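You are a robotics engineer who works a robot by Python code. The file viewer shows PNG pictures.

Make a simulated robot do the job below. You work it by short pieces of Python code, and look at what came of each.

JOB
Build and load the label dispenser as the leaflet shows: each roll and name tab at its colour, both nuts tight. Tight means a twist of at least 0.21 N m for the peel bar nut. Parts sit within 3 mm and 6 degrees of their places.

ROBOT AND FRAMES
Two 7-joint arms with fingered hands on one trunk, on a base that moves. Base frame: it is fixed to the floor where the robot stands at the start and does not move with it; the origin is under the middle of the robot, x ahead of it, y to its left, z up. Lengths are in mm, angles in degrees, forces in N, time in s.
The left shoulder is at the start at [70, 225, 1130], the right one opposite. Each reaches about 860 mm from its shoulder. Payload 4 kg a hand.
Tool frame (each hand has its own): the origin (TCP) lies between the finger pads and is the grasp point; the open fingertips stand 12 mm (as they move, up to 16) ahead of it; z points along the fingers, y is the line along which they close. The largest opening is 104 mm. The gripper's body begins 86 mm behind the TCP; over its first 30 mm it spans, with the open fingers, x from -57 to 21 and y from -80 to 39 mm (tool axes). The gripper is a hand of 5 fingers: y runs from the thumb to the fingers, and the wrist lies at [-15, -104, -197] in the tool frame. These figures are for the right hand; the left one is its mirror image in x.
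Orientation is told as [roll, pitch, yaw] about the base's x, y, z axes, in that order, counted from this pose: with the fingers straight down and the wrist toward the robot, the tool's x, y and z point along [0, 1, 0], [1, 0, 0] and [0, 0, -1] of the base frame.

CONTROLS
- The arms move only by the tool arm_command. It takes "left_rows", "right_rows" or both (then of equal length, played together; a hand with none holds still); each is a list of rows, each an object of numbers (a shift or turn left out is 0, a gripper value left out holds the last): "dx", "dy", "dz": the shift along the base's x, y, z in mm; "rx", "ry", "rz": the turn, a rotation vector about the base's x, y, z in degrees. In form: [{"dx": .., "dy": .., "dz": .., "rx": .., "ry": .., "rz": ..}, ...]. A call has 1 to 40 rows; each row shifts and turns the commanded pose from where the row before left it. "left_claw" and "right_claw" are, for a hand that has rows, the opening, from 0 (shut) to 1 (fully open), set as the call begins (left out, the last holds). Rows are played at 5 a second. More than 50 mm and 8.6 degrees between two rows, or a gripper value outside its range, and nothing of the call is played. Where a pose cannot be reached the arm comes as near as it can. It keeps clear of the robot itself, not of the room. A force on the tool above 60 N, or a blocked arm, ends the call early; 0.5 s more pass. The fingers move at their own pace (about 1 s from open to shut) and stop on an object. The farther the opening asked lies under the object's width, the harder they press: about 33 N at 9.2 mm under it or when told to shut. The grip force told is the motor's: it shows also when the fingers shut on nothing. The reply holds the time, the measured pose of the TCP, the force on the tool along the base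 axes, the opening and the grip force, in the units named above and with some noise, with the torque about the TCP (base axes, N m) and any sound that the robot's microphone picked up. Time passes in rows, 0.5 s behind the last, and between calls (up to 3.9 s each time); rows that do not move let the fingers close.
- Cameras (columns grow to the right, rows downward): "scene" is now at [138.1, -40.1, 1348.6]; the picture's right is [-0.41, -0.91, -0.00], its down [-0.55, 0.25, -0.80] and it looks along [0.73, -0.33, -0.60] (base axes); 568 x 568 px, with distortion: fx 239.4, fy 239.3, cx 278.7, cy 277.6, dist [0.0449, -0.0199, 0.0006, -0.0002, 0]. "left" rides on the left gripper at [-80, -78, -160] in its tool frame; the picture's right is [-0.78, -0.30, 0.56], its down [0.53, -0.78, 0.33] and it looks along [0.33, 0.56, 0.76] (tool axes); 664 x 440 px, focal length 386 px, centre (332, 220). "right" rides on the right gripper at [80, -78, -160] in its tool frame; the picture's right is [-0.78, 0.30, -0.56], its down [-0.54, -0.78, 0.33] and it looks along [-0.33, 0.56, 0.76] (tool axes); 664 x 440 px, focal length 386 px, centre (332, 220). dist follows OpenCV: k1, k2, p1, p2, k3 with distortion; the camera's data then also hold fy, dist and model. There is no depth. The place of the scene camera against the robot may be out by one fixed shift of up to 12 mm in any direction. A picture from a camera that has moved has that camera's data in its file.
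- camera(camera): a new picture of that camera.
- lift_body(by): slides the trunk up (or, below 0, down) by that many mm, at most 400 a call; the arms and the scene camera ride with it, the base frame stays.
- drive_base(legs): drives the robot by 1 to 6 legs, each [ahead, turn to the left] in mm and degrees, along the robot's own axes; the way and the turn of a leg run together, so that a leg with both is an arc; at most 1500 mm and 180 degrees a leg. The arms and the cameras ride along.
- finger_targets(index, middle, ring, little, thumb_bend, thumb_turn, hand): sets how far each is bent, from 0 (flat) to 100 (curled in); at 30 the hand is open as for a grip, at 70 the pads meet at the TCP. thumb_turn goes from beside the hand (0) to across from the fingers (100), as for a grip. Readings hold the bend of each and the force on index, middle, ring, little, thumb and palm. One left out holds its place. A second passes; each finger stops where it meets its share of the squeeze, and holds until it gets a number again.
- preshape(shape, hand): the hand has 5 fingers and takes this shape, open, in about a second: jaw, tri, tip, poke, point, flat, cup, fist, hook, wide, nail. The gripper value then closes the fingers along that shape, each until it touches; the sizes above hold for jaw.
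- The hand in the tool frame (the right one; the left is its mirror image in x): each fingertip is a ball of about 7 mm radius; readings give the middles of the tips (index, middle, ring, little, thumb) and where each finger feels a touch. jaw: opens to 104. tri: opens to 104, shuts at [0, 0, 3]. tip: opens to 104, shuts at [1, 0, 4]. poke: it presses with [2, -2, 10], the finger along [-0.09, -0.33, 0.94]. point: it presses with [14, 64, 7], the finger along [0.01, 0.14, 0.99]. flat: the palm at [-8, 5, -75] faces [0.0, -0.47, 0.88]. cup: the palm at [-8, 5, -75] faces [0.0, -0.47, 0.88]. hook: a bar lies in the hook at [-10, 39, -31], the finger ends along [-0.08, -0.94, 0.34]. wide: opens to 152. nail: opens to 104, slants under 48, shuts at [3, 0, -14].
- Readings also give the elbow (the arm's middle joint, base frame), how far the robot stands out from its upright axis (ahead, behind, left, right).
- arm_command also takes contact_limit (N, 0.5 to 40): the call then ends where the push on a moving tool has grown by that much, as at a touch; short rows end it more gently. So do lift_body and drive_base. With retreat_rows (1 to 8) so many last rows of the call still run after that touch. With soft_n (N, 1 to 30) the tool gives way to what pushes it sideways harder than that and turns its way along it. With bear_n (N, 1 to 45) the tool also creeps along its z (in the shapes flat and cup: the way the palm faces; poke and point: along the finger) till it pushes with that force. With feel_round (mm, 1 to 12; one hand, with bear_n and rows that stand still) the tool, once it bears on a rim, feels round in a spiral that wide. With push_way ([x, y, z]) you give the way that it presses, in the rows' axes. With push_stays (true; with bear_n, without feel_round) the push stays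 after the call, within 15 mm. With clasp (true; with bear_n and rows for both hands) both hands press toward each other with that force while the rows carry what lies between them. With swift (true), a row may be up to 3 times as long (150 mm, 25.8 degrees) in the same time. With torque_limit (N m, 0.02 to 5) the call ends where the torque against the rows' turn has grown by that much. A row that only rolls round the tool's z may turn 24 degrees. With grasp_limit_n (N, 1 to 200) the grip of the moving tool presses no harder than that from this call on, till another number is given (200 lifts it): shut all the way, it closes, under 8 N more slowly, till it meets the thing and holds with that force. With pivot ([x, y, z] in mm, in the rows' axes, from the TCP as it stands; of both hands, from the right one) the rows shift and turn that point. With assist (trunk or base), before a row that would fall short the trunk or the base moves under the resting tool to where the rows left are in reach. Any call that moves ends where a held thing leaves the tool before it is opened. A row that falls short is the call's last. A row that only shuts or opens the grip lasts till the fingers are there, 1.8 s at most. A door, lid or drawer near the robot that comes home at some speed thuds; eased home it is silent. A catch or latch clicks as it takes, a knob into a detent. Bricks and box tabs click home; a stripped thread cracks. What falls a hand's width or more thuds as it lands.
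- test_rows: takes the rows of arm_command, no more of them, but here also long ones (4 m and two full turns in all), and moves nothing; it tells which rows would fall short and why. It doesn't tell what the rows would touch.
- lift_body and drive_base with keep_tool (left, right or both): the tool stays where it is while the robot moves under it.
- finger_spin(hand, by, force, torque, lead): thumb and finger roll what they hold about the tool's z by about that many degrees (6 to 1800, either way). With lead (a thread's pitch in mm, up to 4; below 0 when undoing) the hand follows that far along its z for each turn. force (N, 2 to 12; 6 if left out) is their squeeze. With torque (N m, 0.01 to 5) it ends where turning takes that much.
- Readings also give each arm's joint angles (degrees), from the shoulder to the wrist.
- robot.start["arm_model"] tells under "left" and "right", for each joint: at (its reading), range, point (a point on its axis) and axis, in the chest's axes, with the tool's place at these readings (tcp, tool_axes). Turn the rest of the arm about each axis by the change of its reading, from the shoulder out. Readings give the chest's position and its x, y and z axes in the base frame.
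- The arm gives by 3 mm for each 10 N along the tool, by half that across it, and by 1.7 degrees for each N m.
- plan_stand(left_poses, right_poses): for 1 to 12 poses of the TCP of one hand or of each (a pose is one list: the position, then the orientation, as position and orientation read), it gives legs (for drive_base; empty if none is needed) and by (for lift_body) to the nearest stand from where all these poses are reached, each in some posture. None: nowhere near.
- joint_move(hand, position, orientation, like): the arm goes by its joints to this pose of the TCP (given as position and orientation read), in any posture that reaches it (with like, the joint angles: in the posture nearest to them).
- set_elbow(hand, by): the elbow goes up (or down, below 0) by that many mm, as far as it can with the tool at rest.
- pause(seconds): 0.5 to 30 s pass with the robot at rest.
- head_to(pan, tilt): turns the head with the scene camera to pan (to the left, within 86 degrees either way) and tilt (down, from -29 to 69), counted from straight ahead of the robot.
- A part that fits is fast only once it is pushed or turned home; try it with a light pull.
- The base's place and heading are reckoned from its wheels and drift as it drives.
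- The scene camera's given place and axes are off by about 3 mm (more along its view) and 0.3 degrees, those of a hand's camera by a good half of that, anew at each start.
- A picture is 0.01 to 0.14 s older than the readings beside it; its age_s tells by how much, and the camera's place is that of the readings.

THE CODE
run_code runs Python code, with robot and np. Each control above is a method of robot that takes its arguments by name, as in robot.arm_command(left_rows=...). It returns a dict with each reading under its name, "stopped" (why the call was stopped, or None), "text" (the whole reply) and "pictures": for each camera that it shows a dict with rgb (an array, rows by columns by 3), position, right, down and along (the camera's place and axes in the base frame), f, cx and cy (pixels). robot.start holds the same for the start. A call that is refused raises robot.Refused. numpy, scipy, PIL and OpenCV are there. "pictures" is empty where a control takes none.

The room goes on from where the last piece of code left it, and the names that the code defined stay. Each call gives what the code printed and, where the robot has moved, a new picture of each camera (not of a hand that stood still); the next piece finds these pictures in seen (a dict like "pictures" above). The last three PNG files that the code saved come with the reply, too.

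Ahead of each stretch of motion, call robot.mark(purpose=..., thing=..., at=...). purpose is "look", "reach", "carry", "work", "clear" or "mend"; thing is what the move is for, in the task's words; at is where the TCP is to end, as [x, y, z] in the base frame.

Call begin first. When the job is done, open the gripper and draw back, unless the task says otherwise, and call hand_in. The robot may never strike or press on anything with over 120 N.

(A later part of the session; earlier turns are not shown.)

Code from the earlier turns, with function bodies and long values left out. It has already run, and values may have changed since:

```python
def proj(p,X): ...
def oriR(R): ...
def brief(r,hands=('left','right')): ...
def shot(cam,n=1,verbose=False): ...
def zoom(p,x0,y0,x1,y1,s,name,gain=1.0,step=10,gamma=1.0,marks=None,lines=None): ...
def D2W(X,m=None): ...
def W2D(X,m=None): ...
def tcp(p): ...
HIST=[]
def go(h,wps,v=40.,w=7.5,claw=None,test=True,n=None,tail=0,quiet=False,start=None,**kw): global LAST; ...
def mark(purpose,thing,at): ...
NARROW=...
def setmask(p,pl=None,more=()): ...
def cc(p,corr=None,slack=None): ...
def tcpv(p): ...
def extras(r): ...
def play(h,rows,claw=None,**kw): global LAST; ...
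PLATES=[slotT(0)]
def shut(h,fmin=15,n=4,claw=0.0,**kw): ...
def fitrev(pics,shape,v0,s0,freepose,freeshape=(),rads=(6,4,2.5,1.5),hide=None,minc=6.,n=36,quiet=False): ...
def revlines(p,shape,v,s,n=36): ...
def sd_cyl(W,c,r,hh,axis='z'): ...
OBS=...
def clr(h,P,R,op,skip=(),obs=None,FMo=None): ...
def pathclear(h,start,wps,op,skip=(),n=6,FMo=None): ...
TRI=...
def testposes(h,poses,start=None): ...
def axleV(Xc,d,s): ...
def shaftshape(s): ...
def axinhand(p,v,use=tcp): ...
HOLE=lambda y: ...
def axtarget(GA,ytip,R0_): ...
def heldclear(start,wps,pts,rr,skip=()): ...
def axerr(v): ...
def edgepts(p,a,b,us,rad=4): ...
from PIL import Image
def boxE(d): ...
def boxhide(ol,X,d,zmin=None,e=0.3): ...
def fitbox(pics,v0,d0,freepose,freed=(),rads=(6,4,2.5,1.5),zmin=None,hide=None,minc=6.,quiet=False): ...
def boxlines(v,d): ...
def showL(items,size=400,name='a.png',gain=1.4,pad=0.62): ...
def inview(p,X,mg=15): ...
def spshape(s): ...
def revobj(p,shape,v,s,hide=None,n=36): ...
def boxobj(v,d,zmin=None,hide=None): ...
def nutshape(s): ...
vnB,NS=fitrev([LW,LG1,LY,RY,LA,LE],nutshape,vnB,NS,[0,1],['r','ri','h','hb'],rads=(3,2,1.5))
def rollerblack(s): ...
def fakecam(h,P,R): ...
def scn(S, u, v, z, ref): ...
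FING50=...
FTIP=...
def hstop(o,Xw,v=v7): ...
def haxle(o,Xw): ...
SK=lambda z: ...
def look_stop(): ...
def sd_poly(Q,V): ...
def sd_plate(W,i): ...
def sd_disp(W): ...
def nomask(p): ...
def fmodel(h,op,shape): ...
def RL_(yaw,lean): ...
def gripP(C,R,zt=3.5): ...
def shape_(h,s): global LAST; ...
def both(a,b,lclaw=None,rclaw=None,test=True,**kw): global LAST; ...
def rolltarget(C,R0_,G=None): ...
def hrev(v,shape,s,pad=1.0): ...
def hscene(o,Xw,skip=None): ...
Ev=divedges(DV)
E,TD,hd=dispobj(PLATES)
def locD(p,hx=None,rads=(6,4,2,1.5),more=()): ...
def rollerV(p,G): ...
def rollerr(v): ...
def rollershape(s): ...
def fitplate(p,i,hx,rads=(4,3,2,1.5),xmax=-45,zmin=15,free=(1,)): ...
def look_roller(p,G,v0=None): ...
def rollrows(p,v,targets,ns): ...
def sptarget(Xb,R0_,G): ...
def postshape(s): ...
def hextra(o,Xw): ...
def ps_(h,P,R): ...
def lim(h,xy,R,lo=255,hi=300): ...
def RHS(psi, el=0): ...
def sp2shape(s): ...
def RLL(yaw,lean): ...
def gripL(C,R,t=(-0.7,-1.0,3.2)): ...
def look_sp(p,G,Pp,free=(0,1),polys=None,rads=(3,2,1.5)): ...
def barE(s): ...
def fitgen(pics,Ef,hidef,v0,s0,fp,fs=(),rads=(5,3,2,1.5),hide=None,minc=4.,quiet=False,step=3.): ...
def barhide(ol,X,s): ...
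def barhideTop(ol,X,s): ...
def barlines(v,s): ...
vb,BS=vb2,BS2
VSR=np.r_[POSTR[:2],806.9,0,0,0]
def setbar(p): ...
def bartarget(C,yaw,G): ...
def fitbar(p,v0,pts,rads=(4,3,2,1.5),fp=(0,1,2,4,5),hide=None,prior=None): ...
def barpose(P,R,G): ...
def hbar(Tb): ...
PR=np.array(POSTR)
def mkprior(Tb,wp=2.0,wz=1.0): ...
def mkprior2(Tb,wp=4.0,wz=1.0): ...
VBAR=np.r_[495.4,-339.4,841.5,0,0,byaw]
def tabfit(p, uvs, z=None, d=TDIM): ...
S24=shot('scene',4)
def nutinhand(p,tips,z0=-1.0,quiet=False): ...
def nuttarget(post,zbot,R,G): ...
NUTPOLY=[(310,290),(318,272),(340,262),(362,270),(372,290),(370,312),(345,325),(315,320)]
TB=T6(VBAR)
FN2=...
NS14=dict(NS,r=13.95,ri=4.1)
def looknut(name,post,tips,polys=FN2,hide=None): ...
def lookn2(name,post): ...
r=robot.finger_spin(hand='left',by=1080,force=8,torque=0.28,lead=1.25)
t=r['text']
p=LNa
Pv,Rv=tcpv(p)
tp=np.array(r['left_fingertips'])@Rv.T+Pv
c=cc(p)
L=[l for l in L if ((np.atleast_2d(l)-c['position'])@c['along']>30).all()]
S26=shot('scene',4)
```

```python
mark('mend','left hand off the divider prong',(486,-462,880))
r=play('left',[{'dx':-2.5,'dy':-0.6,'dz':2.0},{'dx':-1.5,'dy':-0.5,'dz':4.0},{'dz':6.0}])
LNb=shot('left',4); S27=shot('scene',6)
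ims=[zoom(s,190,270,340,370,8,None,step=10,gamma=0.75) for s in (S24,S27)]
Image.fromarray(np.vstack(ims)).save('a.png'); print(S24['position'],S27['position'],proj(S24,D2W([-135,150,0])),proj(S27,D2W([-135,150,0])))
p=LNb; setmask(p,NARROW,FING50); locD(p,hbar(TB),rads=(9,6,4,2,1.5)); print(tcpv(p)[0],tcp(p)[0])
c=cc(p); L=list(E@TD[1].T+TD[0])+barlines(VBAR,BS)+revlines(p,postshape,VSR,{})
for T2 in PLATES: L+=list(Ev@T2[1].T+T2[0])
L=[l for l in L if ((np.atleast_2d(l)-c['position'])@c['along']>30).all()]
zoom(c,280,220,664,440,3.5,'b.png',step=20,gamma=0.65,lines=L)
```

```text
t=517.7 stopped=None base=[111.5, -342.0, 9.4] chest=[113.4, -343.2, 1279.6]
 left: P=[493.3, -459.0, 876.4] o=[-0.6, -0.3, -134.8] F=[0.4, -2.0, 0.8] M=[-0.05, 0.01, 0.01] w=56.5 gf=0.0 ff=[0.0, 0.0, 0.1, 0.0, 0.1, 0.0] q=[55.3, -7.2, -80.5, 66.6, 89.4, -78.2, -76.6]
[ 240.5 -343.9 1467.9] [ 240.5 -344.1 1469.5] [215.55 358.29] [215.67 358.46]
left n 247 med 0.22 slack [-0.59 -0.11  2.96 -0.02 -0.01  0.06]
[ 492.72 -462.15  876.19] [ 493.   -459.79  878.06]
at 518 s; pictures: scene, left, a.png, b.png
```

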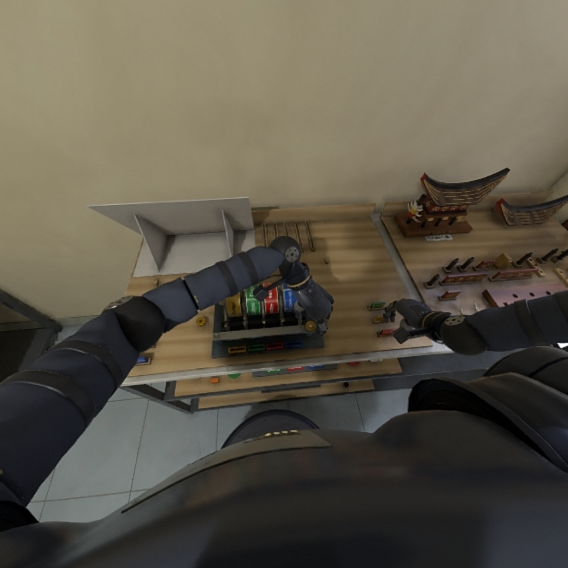

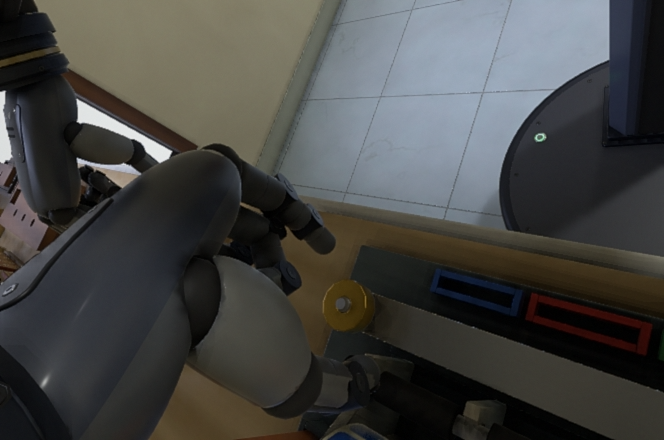

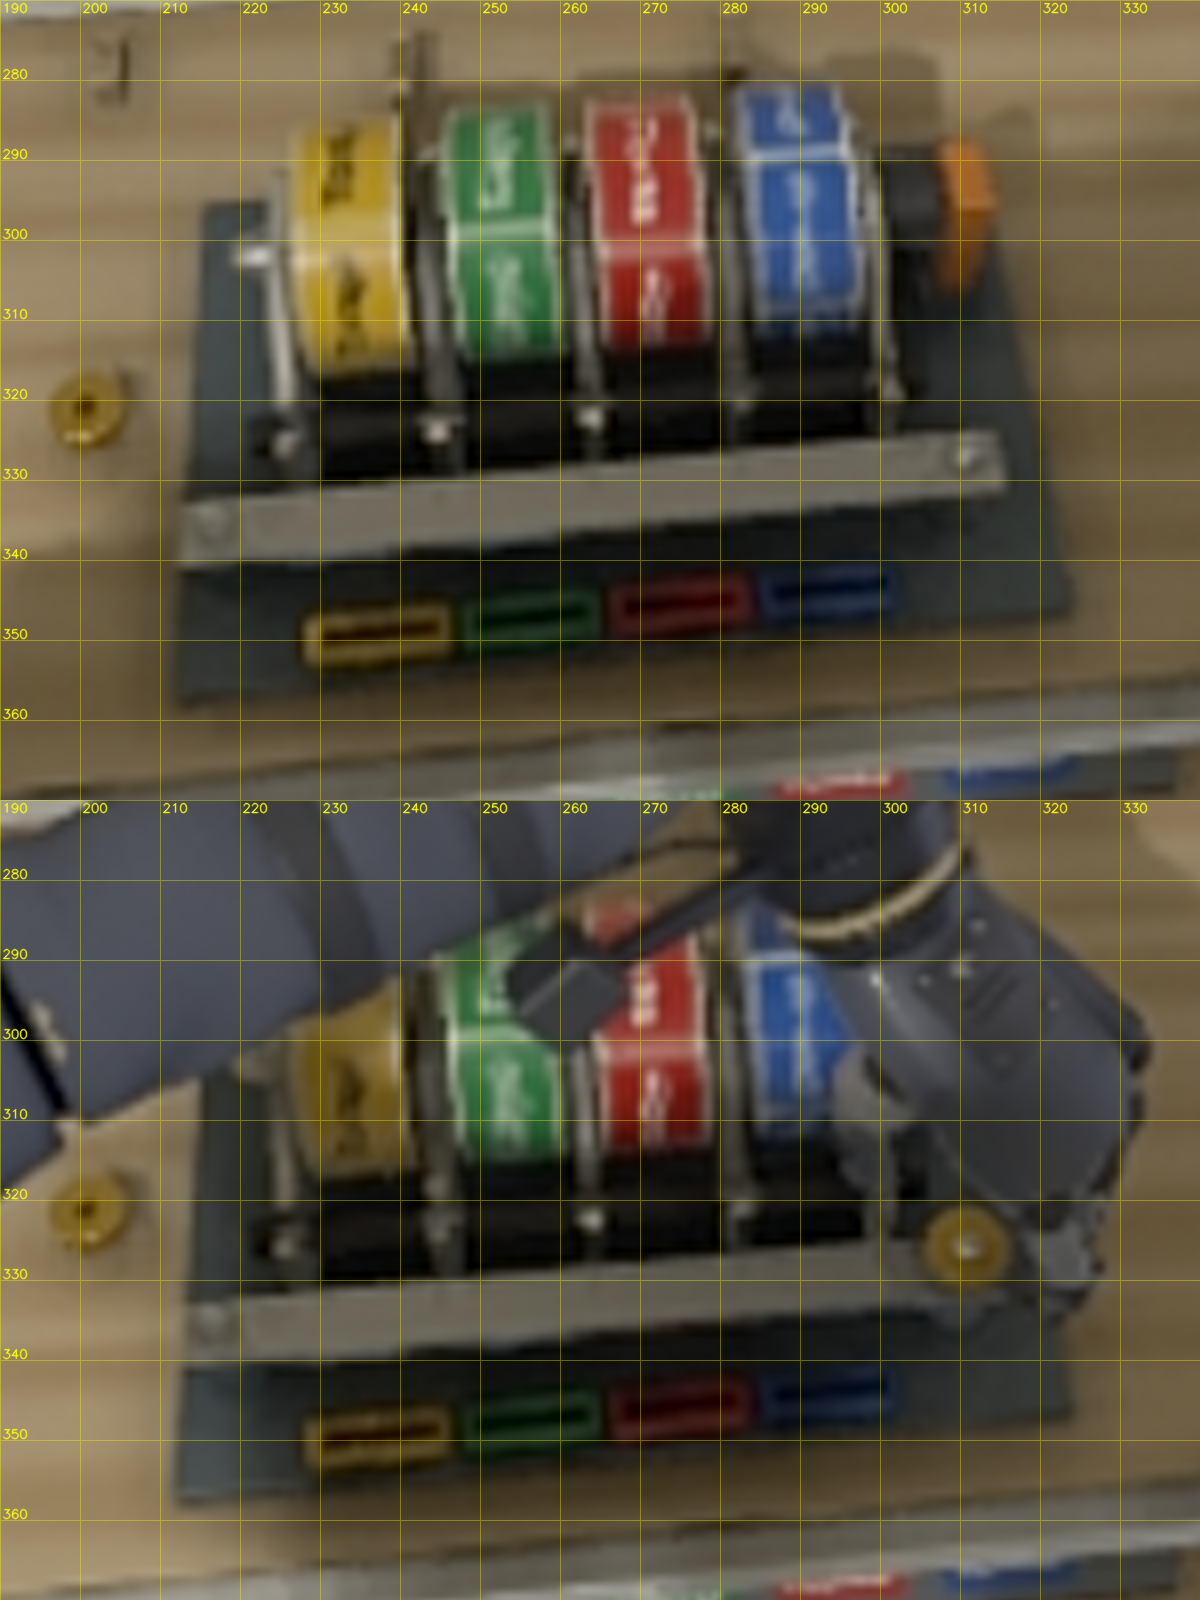

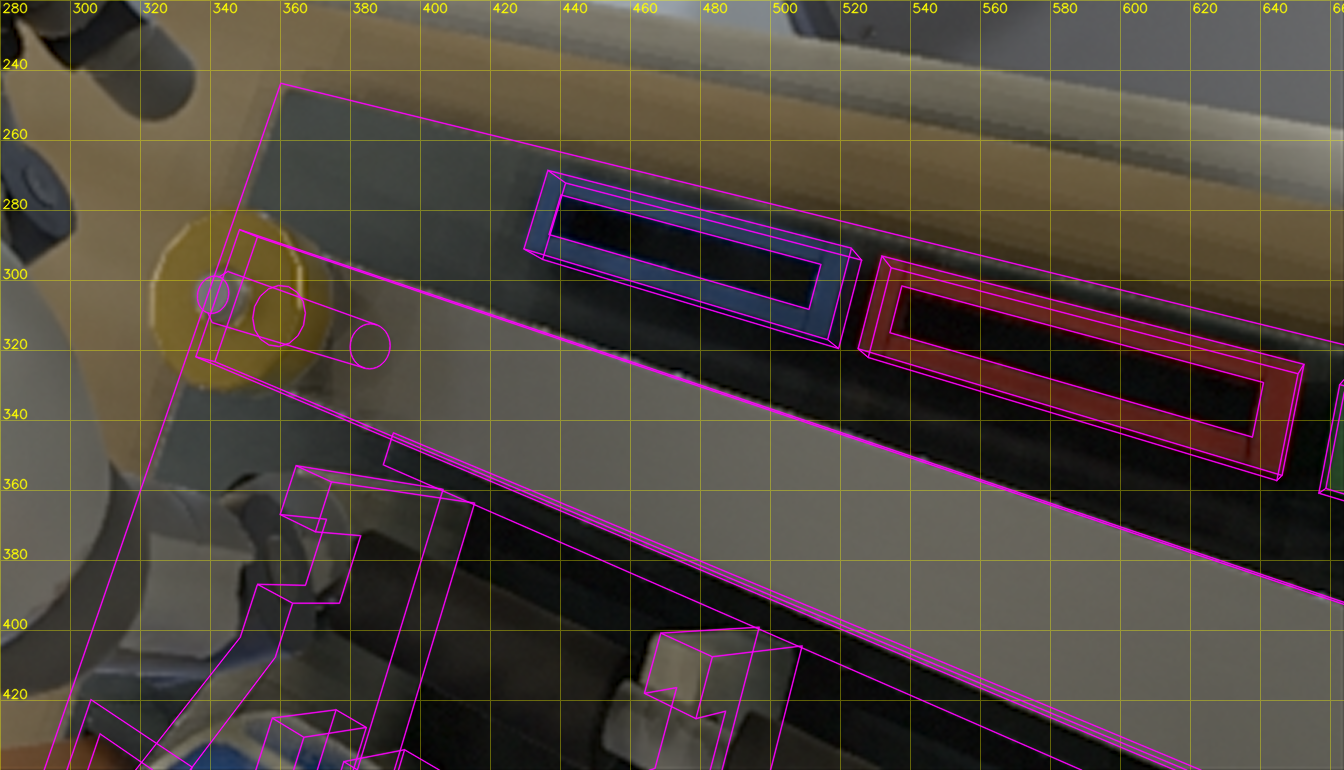

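```python
OBS['nutR']=lambda W:sd_cyl(W,(PR[0],PR[1],851.7),14,4.6)
Pl,Rl=tcpv(LNb); print(clr('left',Pl,Rl,56,FMo=fmodel('left',56,'tip')))
R20=RLL(-22,0); Pg=gripL((PR[0],PR[1],852.0),R20,(-0.5,-1.0,3.3)); print(Pg)
wl=[(np.array([493,-466,878.]),RLL(-112,0)),(Pg+[-1,0,21],RLL(-60,0)),(Pg+[0,0,16],RLL(-30,0)),(Pg+[0,0,8],R20)]
print(pathclear('left',(Pl,Rl),wl,39,FMo=fmodel('left',39,'tip')), clr('left',Pg,R20,39,FMo=fmodel('left',39,'tip'),skip=('nutR',)))
mark('reach','brass nut A on the right post',Pg)
r=go('left',wl,v=[6,8,6,4],w=7.5,claw=0.37,start=(Pl,Rl),contact_limit=4)
p=LNc=shot('left',4); setmask(p,NARROW,FTIP+[NUTPOLY]); locD(p,hbar(TB),rads=(9,6,4,2,1.5)); Pv,Rv=tcpv(p); print('tcpv',Pv,oriR(Rv),'to go',Pg-Pv)
zoom(cc(p),290,220,430,380,7,'a.png',step=10,gamma=0.6,marks=[PR],lines=revlines(p,nutshape,np.r_[PR[:2],842,0,0,0],NS14))
```

```text
(7.4, 'pl4', 24)
[ 498.61 -468.01  855.3 ]
(5.6, 'nutR', 24, 3, np.float64(1.0)) (8.9, 'bar', 24)
t=521.6 stopped=None base=[111.3, -342.1, 9.4] chest=[112.9, -343.2, 1279.8]
 left: P=[499.2, -466.7, 866.4] o=[-0.1, 0.3, -21.9] F=[0.0, 0.3, 0.5] M=[-0.01, 0.04, 0.0] w=38.6 gf=0.1 ff=[0.1, 0.1, 0.1, 0.0, 0.0, 0.1] q=[38.2, -1.9, -84.3, 97.1, 7.0, -81.7, 59.7]
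  true [ 499.65 -466.45  865.41] [ -0.03   0.33 -21.86] err [1.04 1.56 2.11]
left n 169 med 0.34 slack [ 0.41  1.08 -0.89  0.12  0.1   0.2 ]
tcpv [ 498.43 -466.38  865.47] [ -0.03   0.36 -22.11] to go [  0.19  -1.64 -10.17]
at 522 s; pictures: scene, left, a.png
```

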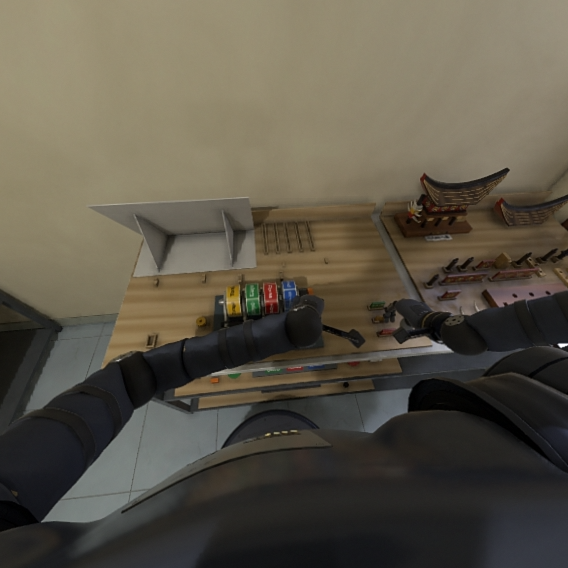

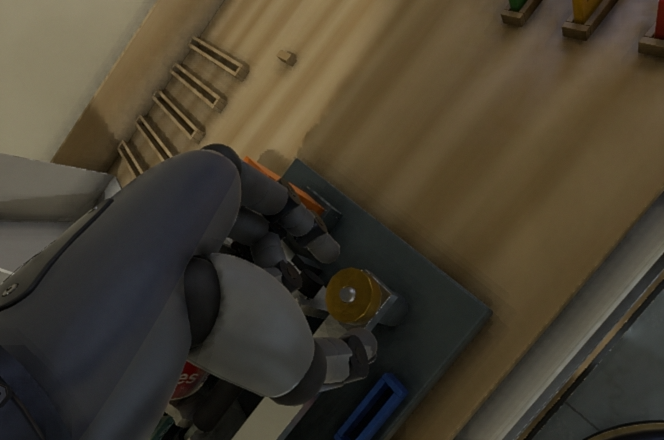

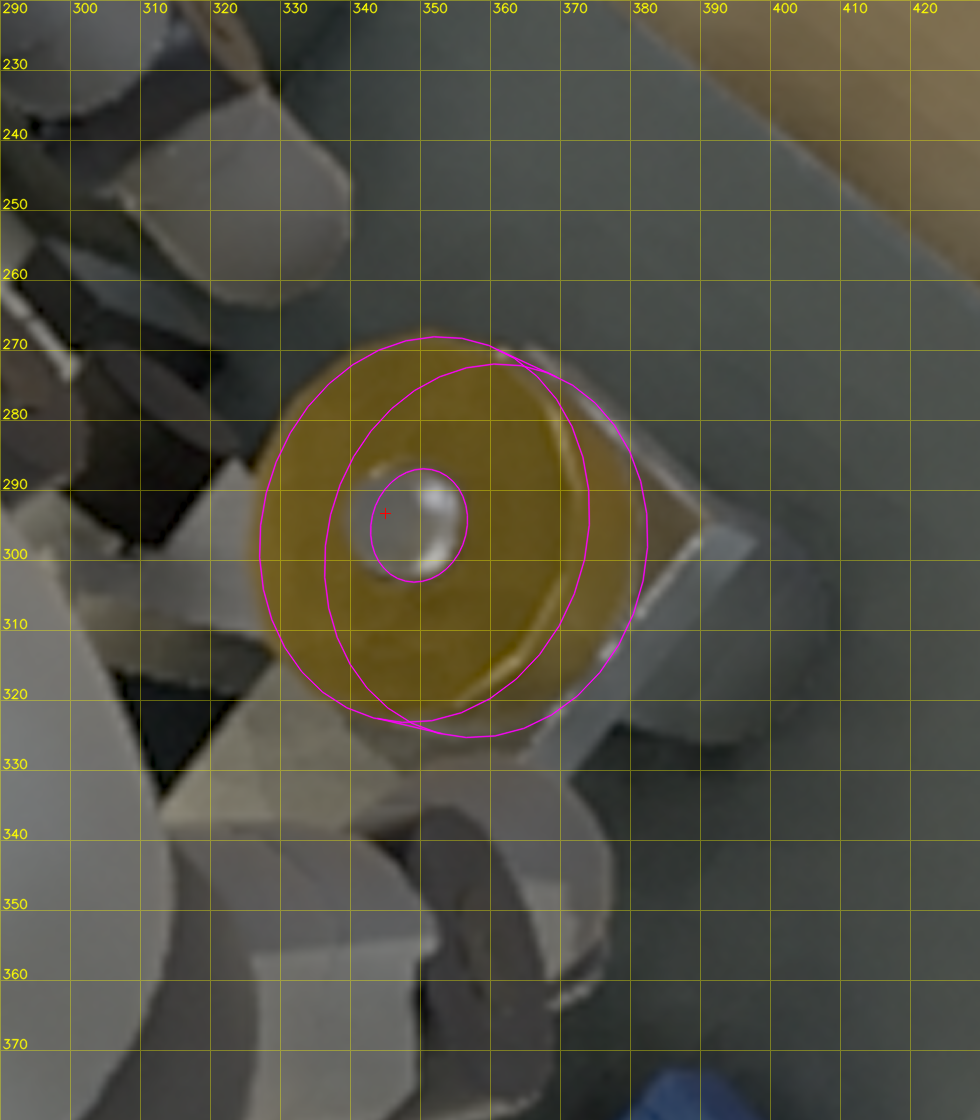

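```python
r=play('left',[{'dx':0.1,'dy':-1.0,'dz':-3.5},{'dy':-0.5,'dz':-3.0},{'dz':-2.6}],contact_limit=3)
r=shut('left',fmin=15,n=4,grasp_limit_n=24)
p=LNd=shot('left',4); setmask(p,NARROW,FN2+[NUTPOLY]); locD(p,hbar(TB)); Pv,Rv=tcpv(p); print('tcpv',Pv,oriR(Rv))
tips=np.array(r['left_fingertips']); print((tips[[0,4]]@Rv.T+Pv).mean(0)-PR)
zoom(cc(p),290,220,430,380,7,'a.png',step=10,gamma=0.6,marks=[PR])
```

```text
t=522.5 stopped=None base=[111.3, -342.1, 9.4] chest=[113.0, -343.1, 1279.4]
 left: P=[499.4, -466.5, 855.9] o=[0.0, 0.4, -22.0] F=[0.4, 0.2, 0.0] M=[0.01, -0.01, -0.03] w=38.6 gf=0.1 ff=[0.0, 0.0, 0.0, 0.0, 0.0, 0.0] q=[40.5, -1.9, -87.5, 95.6, 8.5, -79.9, 62.8]
t=524.6 stopped=None base=[111.3, -342.1, 9.4] chest=[113.4, -346.2, 1279.0]
 left: P=[497.8, -468.5, 855.4] o=[-0.1, 0.3, -22.1] F=[-0.6, -3.8, 0.2] M=[-0.04, 0.07, 0.02] w=21.6 gf=22.5 ff=[16.9, 0.1, 0.0, 0.0, 15.6, 0.0] q=[40.4, -2.0, -87.5, 95.6, 8.4, -79.8, 62.8]
  tips [[-1.2, 15.4, 3.5], [7.8, -2.7, -56.5], [24.7, -6.6, -64.7], [36.2, -7.2, -68.9], [-0.7, -18.5, 3.2]]
   left_mean force : [-0.44, -0.73, -0.16]
   left_touch : [[1.2, 13.0, 3.7], None, None, None, [0.5, -15.3, 2.3]]
   right_mean force : [0.08, -0.05, 0.1]
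left n 160 med 0.3 slack [ 0.09  2.25 -0.49  0.09  0.1   0.23]
tcpv [ 497.9  -469.07  855.6 ] [  0.01   0.36 -22.26]
[-1.42 -1.25 -8.44]
at 525 s; pictures: scene, left, a.png
```

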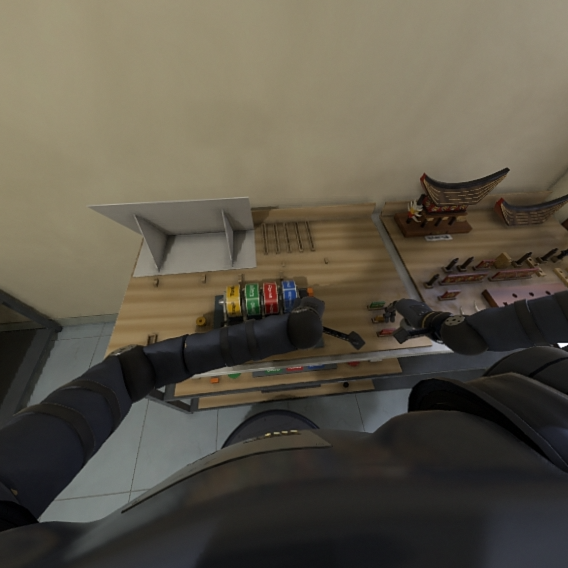

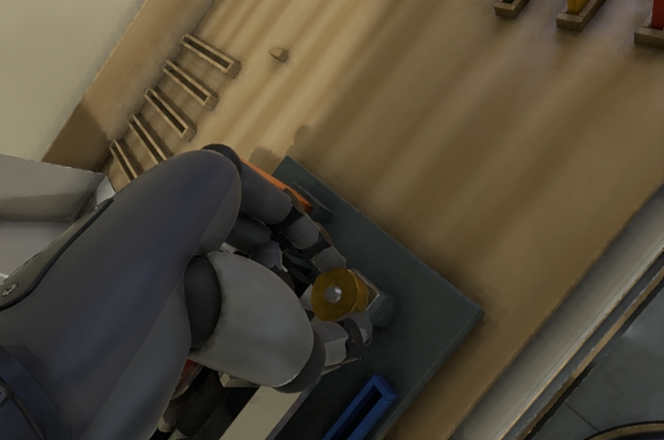

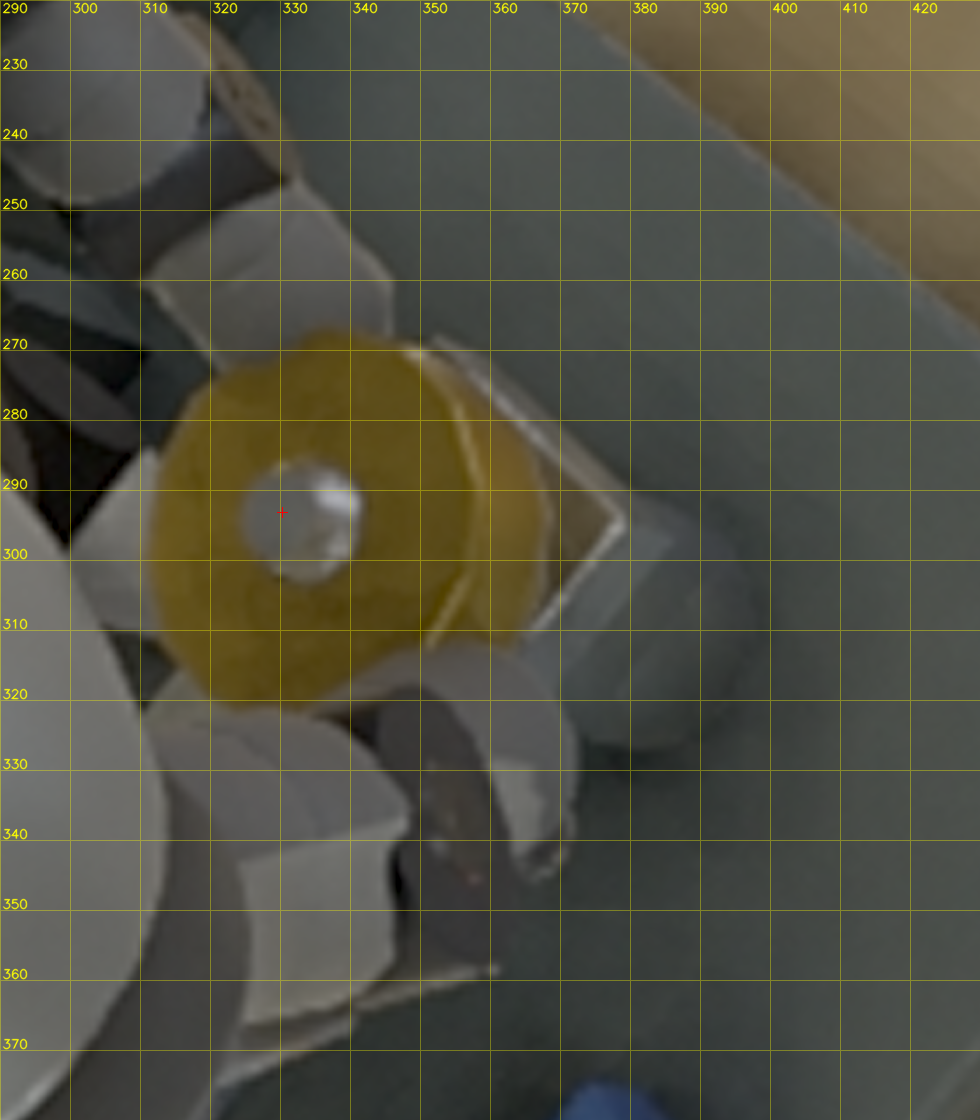

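```python
mark('work','brass nut A on the right post',(498,-468,855))
rows=[{'dx':0.4,'dy':0.35,'rz':-2.0}]*3+[{'rz':-2.5}]*17+[{'dx':0.0}]*2
r=play('left',rows,torque_limit=0.30,pivot=[-0.6,0.6,-3.0])
print(np.array(r['left_fingertips'])[[0,4]])
p=LNe=shot('left',4); setmask(p,NARROW,FN2+[NUTPOLY]); locD(p,hbar(TB)); Pv,Rv=tcpv(p); print('tcpv',Pv,oriR(Rv))
zoom(cc(p),290,220,430,380,7,'a.png',step=10,gamma=0.6,marks=[PR])
ms=[robot.camera(camera='left') for i in range(6)]
print([m.get('left_moment') for m in ms])
```

```text
t=529.2 stopped=stopped in row 13 (left hand): the torque grew by the amount asked; the commanded pose is now the measured one base=[111.1, -342.1, 9.4] chest=[108.1, -344.7, 1277.9]
 left: P=[485.9, -473.0, 854.1] o=[-0.8, 0.1, -50.0] F=[-16.2, -2.3, -0.1] M=[-0.03, 0.01, 0.17] w=17.0 gf=24.7 ff=[0.0, 0.0, 0.1, 0.0, 22.6, 0.0] q=[47.6, 3.4, -90.7, 96.6, 26.0, -61.3, 39.6]
   left_touch : [None, None, None, None, [4.8, -8.1, -0.1]]
   stopped in row 13 (left hand) : the torque grew by the amount asked; the commanded pose is now the measured one
[[ -4.1  -5.   -5.3]
 [  5.1 -12.2  -0.3]]
left n 77 med 0.23 slack [ 0.29 -1.5  -1.26  0.04  0.03  0.  ]
tcpv [ 485.18 -473.43  855.94] [ -0.73   0.19 -49.86]
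[None, None, None, None, None, None]
at 529 s; pictures: scene, left, a.png
```

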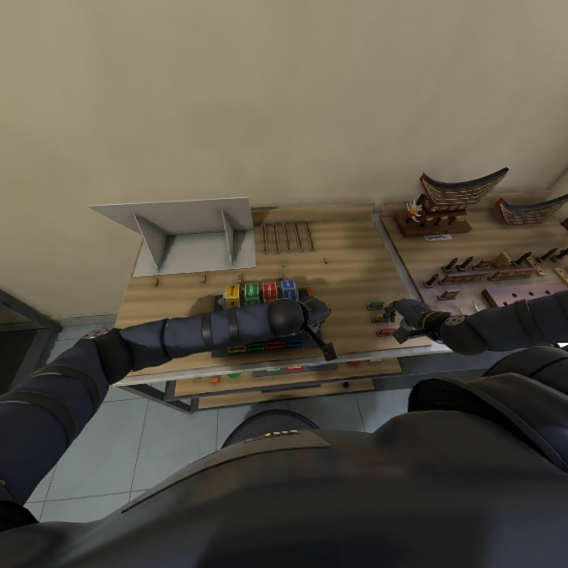

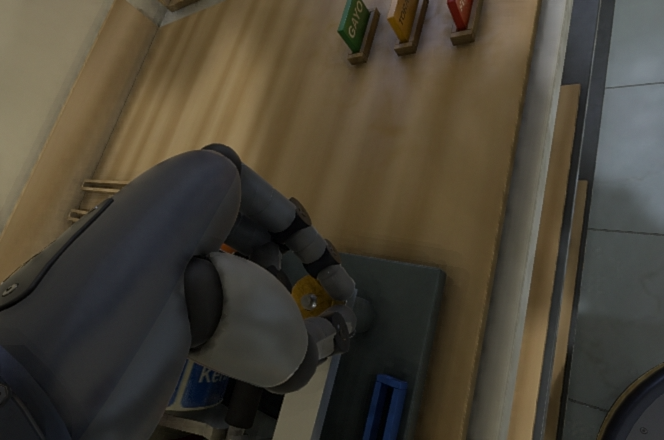

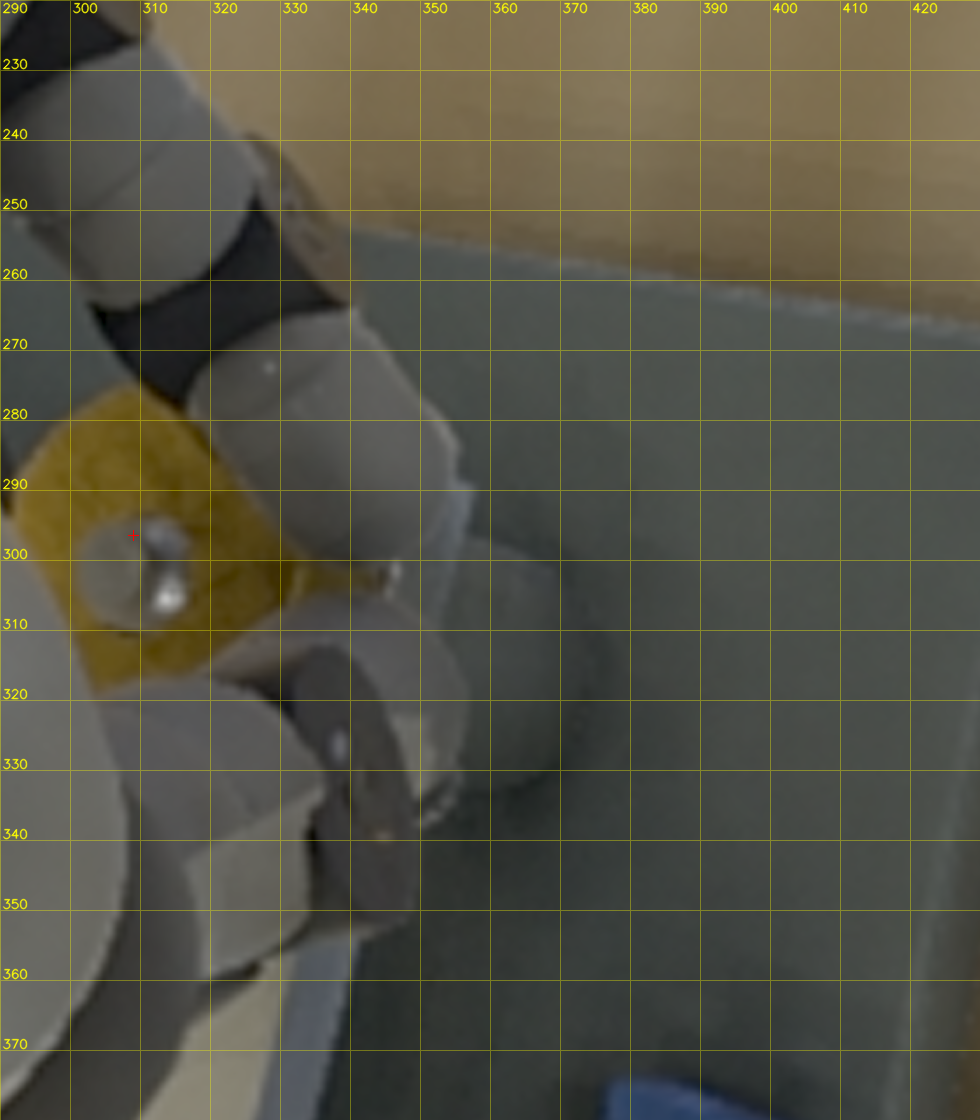

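```python
mark('mend','brass nut A on the right post',(494,-470,876))
r=play('left',[{'dz':1.5},{'dz':4.0,'dx':0.5},{'dz':6.0,'dx':2.0,'dy':1.0},{'dz':8.0,'dx':4.0,'dy':2.0}],claw=0.4)
p=LNf=shot('left',4); setmask(p,NARROW,FTIP+[NUTPOLY]); locD(p,hbar(TB),rads=(9,6,4,2,1.5)); Pv,Rv=tcpv(p); print('tcpv',Pv,oriR(Rv))
for op in (104,60,42):
    print(op,clr('left',Pv,Rv,op,FMo=fmodel('left',op,'tri')))
for yaw in (-30,-40,-50,-70,-90,-100):
    R=RLL(yaw,0); Pq=gripL((PR[0],PR[1],853),R,(0,-1,3.6)); print(yaw,[clr('left',Pq,R,op,FMo=fmodel('left',op,'tri'),skip=('nutR','postR','bar','spR')) for op in (24,42)],clr('left',Pq,R,24,FMo=fmodel('left',24,'tri'),obs={'b':OBS['bar']}))
zoom(cc(p),290,220,430,380,7,'a.png',step=10,gamma=0.6,marks=[PR],lines=revlines(p,nutshape,np.r_[PR[:2],843.3,0,0,0],NS14))
```

```text
t=530.5 stopped=None base=[111.3, -342.1, 9.4] chest=[112.8, -345.2, 1279.0]
 left: P=[501.9, -466.3, 873.9] o=[-0.3, 0.0, -49.9] F=[-1.0, 0.5, -0.6] M=[0.0, 0.01, 0.0] w=42.1 gf=0.0 ff=[0.0, 0.1, 0.0, 0.1, 0.0, 0.1] q=[49.9, 3.8, -88.9, 97.8, 28.5, -62.8, 38.2]
left n 139 med 0.23 slack [ 0.64 -0.62 -1.33  0.08  0.06 -0.01]
tcpv [ 501.66 -467.67  875.32] [ -0.28  -0.11 -49.99]
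104 (23.2, 'blue', 21)
60 (19.4, 'nutR', 24)
42 (12.8, 'nutR', 24)
-30 [(6.3, 'roller', 6), (10.8, 'roller', 6)] (4.5, 'b', 0)
-40 [(10.1, 'roller', 6), (15.8, 'roller', 6)] (3.9, 'b', 24)
-50 [(13.8, 'roller', 6), (15.9, 'blue', 21)] (3.5, 'b', 24)
-70 [(16.7, 'pl4', 24), (19.2, 'blue', 19)] (3.4, 'b', 24)
-90 [(9.9, 'pl4', 24), (9.8, 'pl4', 24)] (3.4, 'b', 24)
-100 [(6.6, 'pl4', 24), (4.8, 'pl4', 24)] (3.4, 'b', 24)
at 531 s; pictures: scene, left, a.png
```

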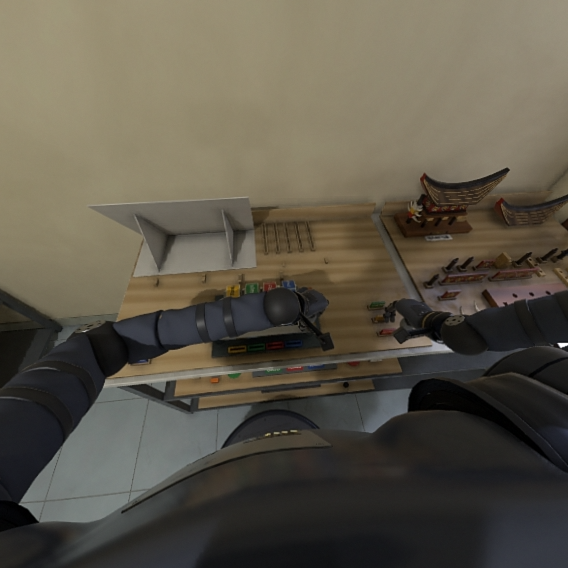

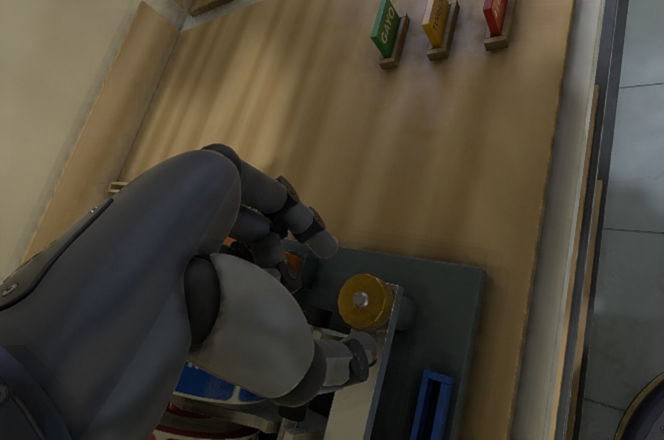

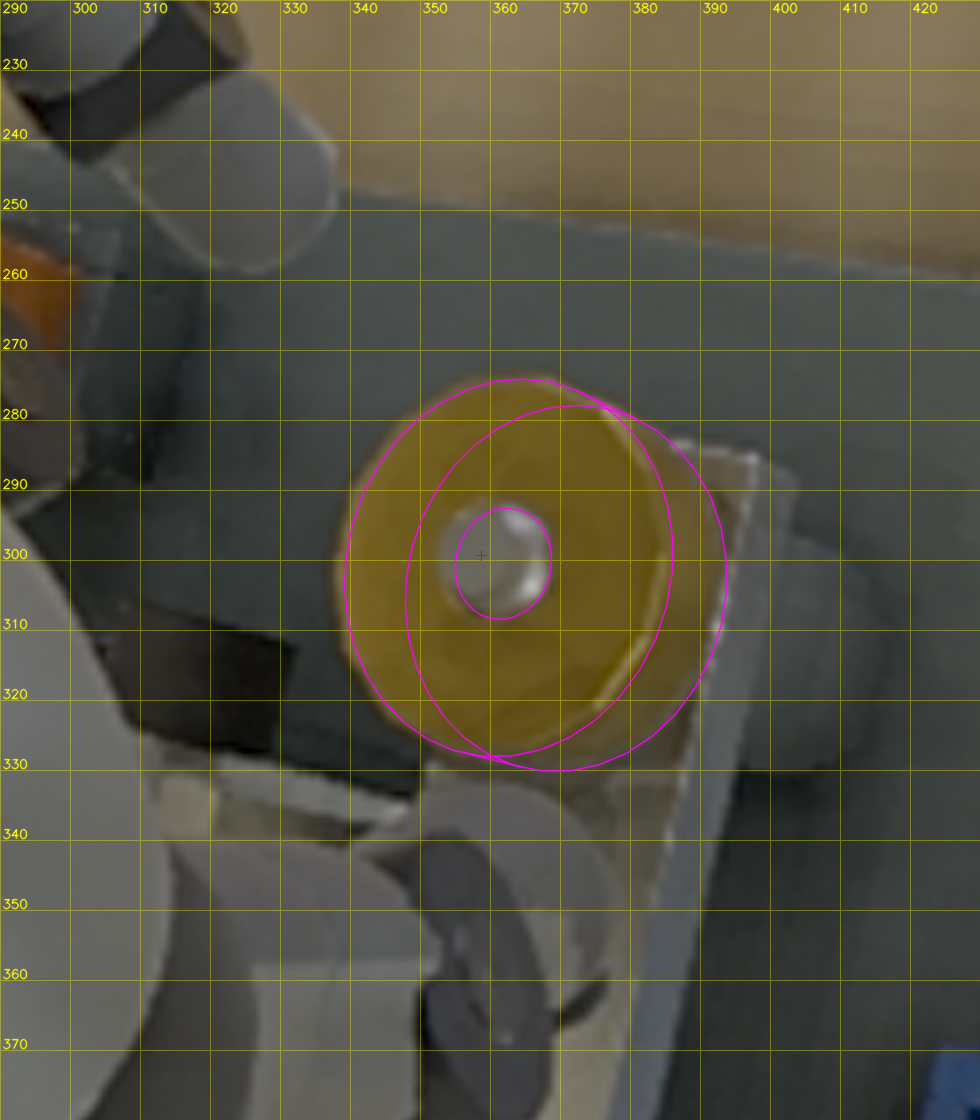

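```python
R38=RLL(-38,0); Pg=gripL((PR[0],PR[1],853.3),R38,(0,-0.8,3.7)); print(Pg)
mark('reach','brass nut A on the right post',Pg)
r=shape_('left','tri')
wl=[(Pg+[0.5,0,14],RLL(-41,0)),(Pg+[0,0,7],R38)]
r=go('left',wl,v=[1.5,3],w=2.5,claw=0.42,start=(Pv,Rv),contact_limit=4,n=7)
p=LNg=shot('left',4); setmask(p,TRI,FTIP+[NUTPOLY]); locD(p,hbar(TB),rads=(9,6,4,2,1.5)); Pv,Rv=tcpv(p); print('tcpv',Pv,oriR(Rv),'to go',Pg-Pv); print(r['left_fingertips'])
zoom(cc(p),270,200,430,380,6,'a.png',step=10,gamma=0.6,marks=[PR],lines=revlines(p,nutshape,np.r_[PR[:2],843.6,0,0,0],NS14))
```

```text
[ 498.13 -468.59  857.  ]
t=533.6 stopped=None base=[111.3, -342.1, 9.4] chest=[112.8, -345.0, 1279.0]
 left: P=[498.8, -467.4, 864.3] o=[-0.4, 0.4, -37.7] F=[-0.2, 0.1, -0.4] M=[0.02, -0.03, 0.0] w=43.1 gf=0.2 ff=[0.0, 0.0, 0.0, 0.0, 0.1, 0.0] q=[45.0, 1.6, -88.2, 97.5, 18.2, -70.2, 49.7]
  true [ 499.77 -468.83  863.23] [ -0.17   0.24 -37.82] err [ 1.64 -0.24 -0.77]
left n 118 med 0.32 slack [ 0.38  0.43 -1.46 -0.01  0.03  0.06]
tcpv [ 498.38 -468.47  863.96] [ -0.15   0.28 -37.87] to go [-0.25 -0.12 -6.96]
[[-8.9, 28.6, 4.5], [9.1, 28.8, 4.6], [24.6, -7.4, -55.1], [36.3, -8.5, -62.1], [-0.2, -29.3, 3.2]]
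at 534 s; pictures: scene, left, a.png
```

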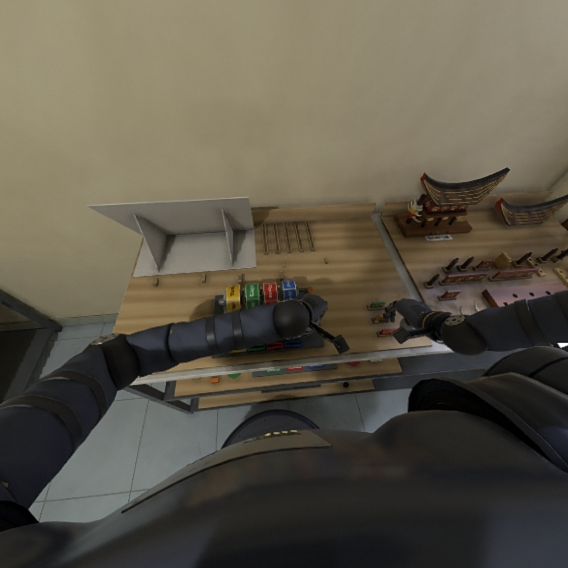

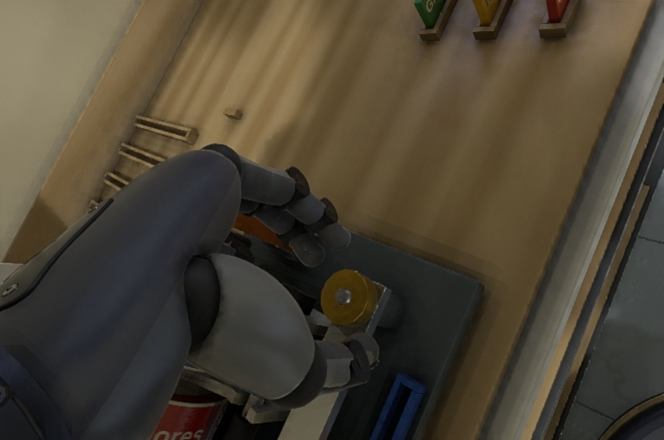

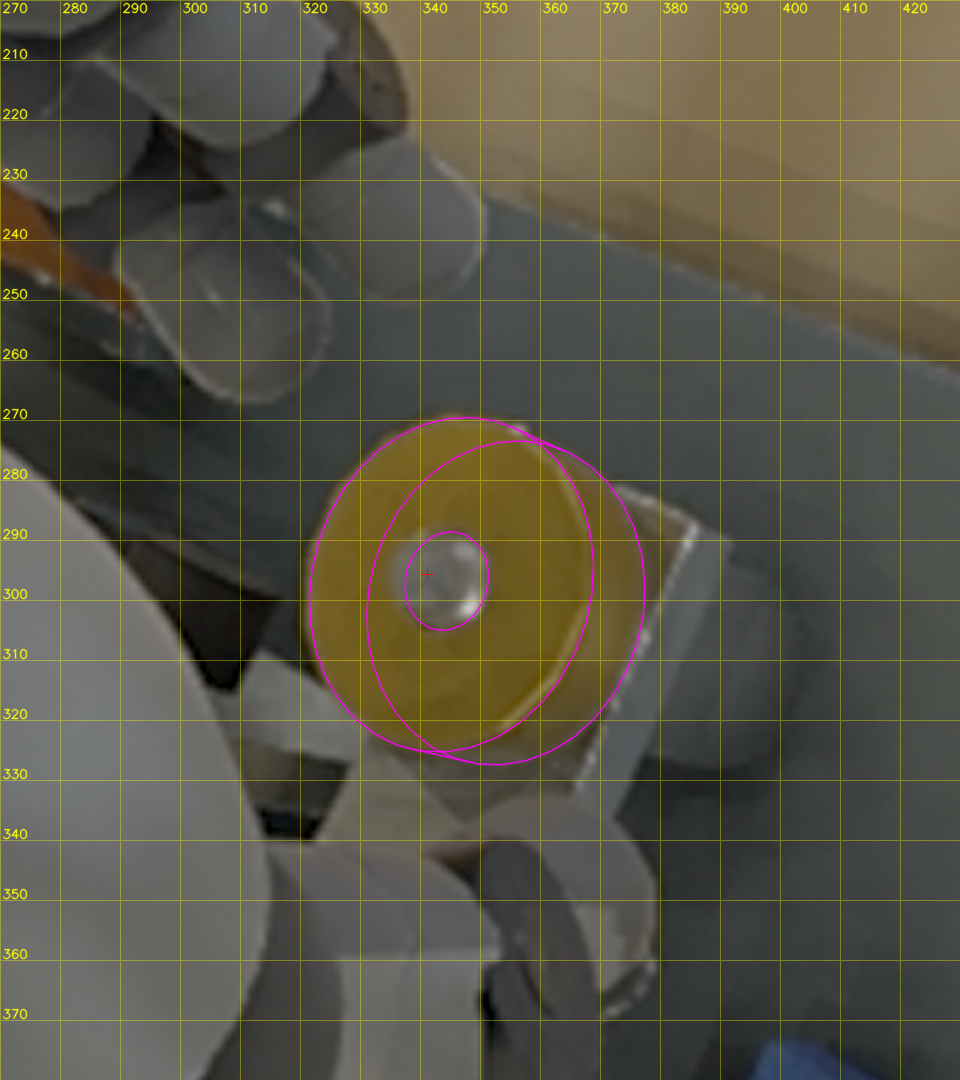

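```python
r=play('left',[{'dx':-0.3,'dz':-3.0},{'dz':-2.5},{'dz':-1.7}],contact_limit=3)
r=shut('left',fmin=15,n=5,grasp_limit_n=24)
p=LNh=shot('left',4); FT3=[[(285,225),(340,222),(358,250),(350,270),(322,285),(295,275)],FN2[1]]
setmask(p,TRI,FT3+[NUTPOLY]); locD(p,hbar(TB)); Pv,Rv=tcpv(p); print('tcpv',Pv,oriR(Rv))
tips=np.array(r['left_fingertips']); W=tips[[0,1,4]]@Rv.T+Pv-PR; print(W,np.hypot(W[:,0],W[:,1])); print('post in tool',Rv.T@(PR-Pv))
zoom(cc(p),270,200,430,380,6,'a.png',step=10,gamma=0.6,marks=[PR])
```

```text
t=534.5 stopped=None base=[111.3, -342.1, 9.4] chest=[112.8, -345.1, 1279.0]
 left: P=[497.9, -467.6, 855.7] o=[-0.3, 0.3, -37.9] F=[-0.9, -0.1, 0.3] M=[-0.04, 0.01, -0.01] w=43.1 gf=0.0 ff=[0.1, 0.1, 0.0, 0.0, 0.1, 0.0] q=[44.5, 1.7, -88.5, 96.8, 17.6, -69.3, 49.7]
t=536.8 stopped=None base=[111.3, -342.1, 9.4] chest=[112.8, -344.8, 1279.0]
 left: P=[498.5, -467.0, 855.4] o=[-0.3, 0.2, -37.9] F=[-0.1, 1.9, -0.2] M=[0.0, -0.02, 0.0] w=17.1 gf=23.9 ff=[11.3, 9.9, 0.0, 0.0, 22.1, 0.1] q=[44.4, 1.8, -88.5, 96.9, 17.6, -69.2, 49.7]
  tips [[-10.0, 15.2, 4.5], [8.7, 15.1, 4.0], [24.4, -6.3, -64.4], [36.1, -7.0, -68.8], [1.1, -18.3, 2.8]]
   left_mean force : [-0.01, 0.61, 0.05]
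   left_touch : [[-8.3, 11.3, 3.7], [7.2, 10.9, 3.8], None, None, [-1.4, -13.9, 2.7]]
   right_mean force : [-0.08, 0.13, -0.08]
left n 112 med 0.3 slack [ 0.27 -0.24 -0.35  0.01  0.01 -0.  ]
tcpv [ 497.46 -467.98  856.5 ] [ -0.22   0.28 -37.88]
[[  5.79 -17.11  -8.73]
 [ 17.19  -2.29  -8.3 ]
 [-13.83  12.22  -6.91]] [18.06 17.34 18.46]
post in tool [-0.08  0.08 -4.2 ]
at 537 s; pictures: scene, left, a.png
```

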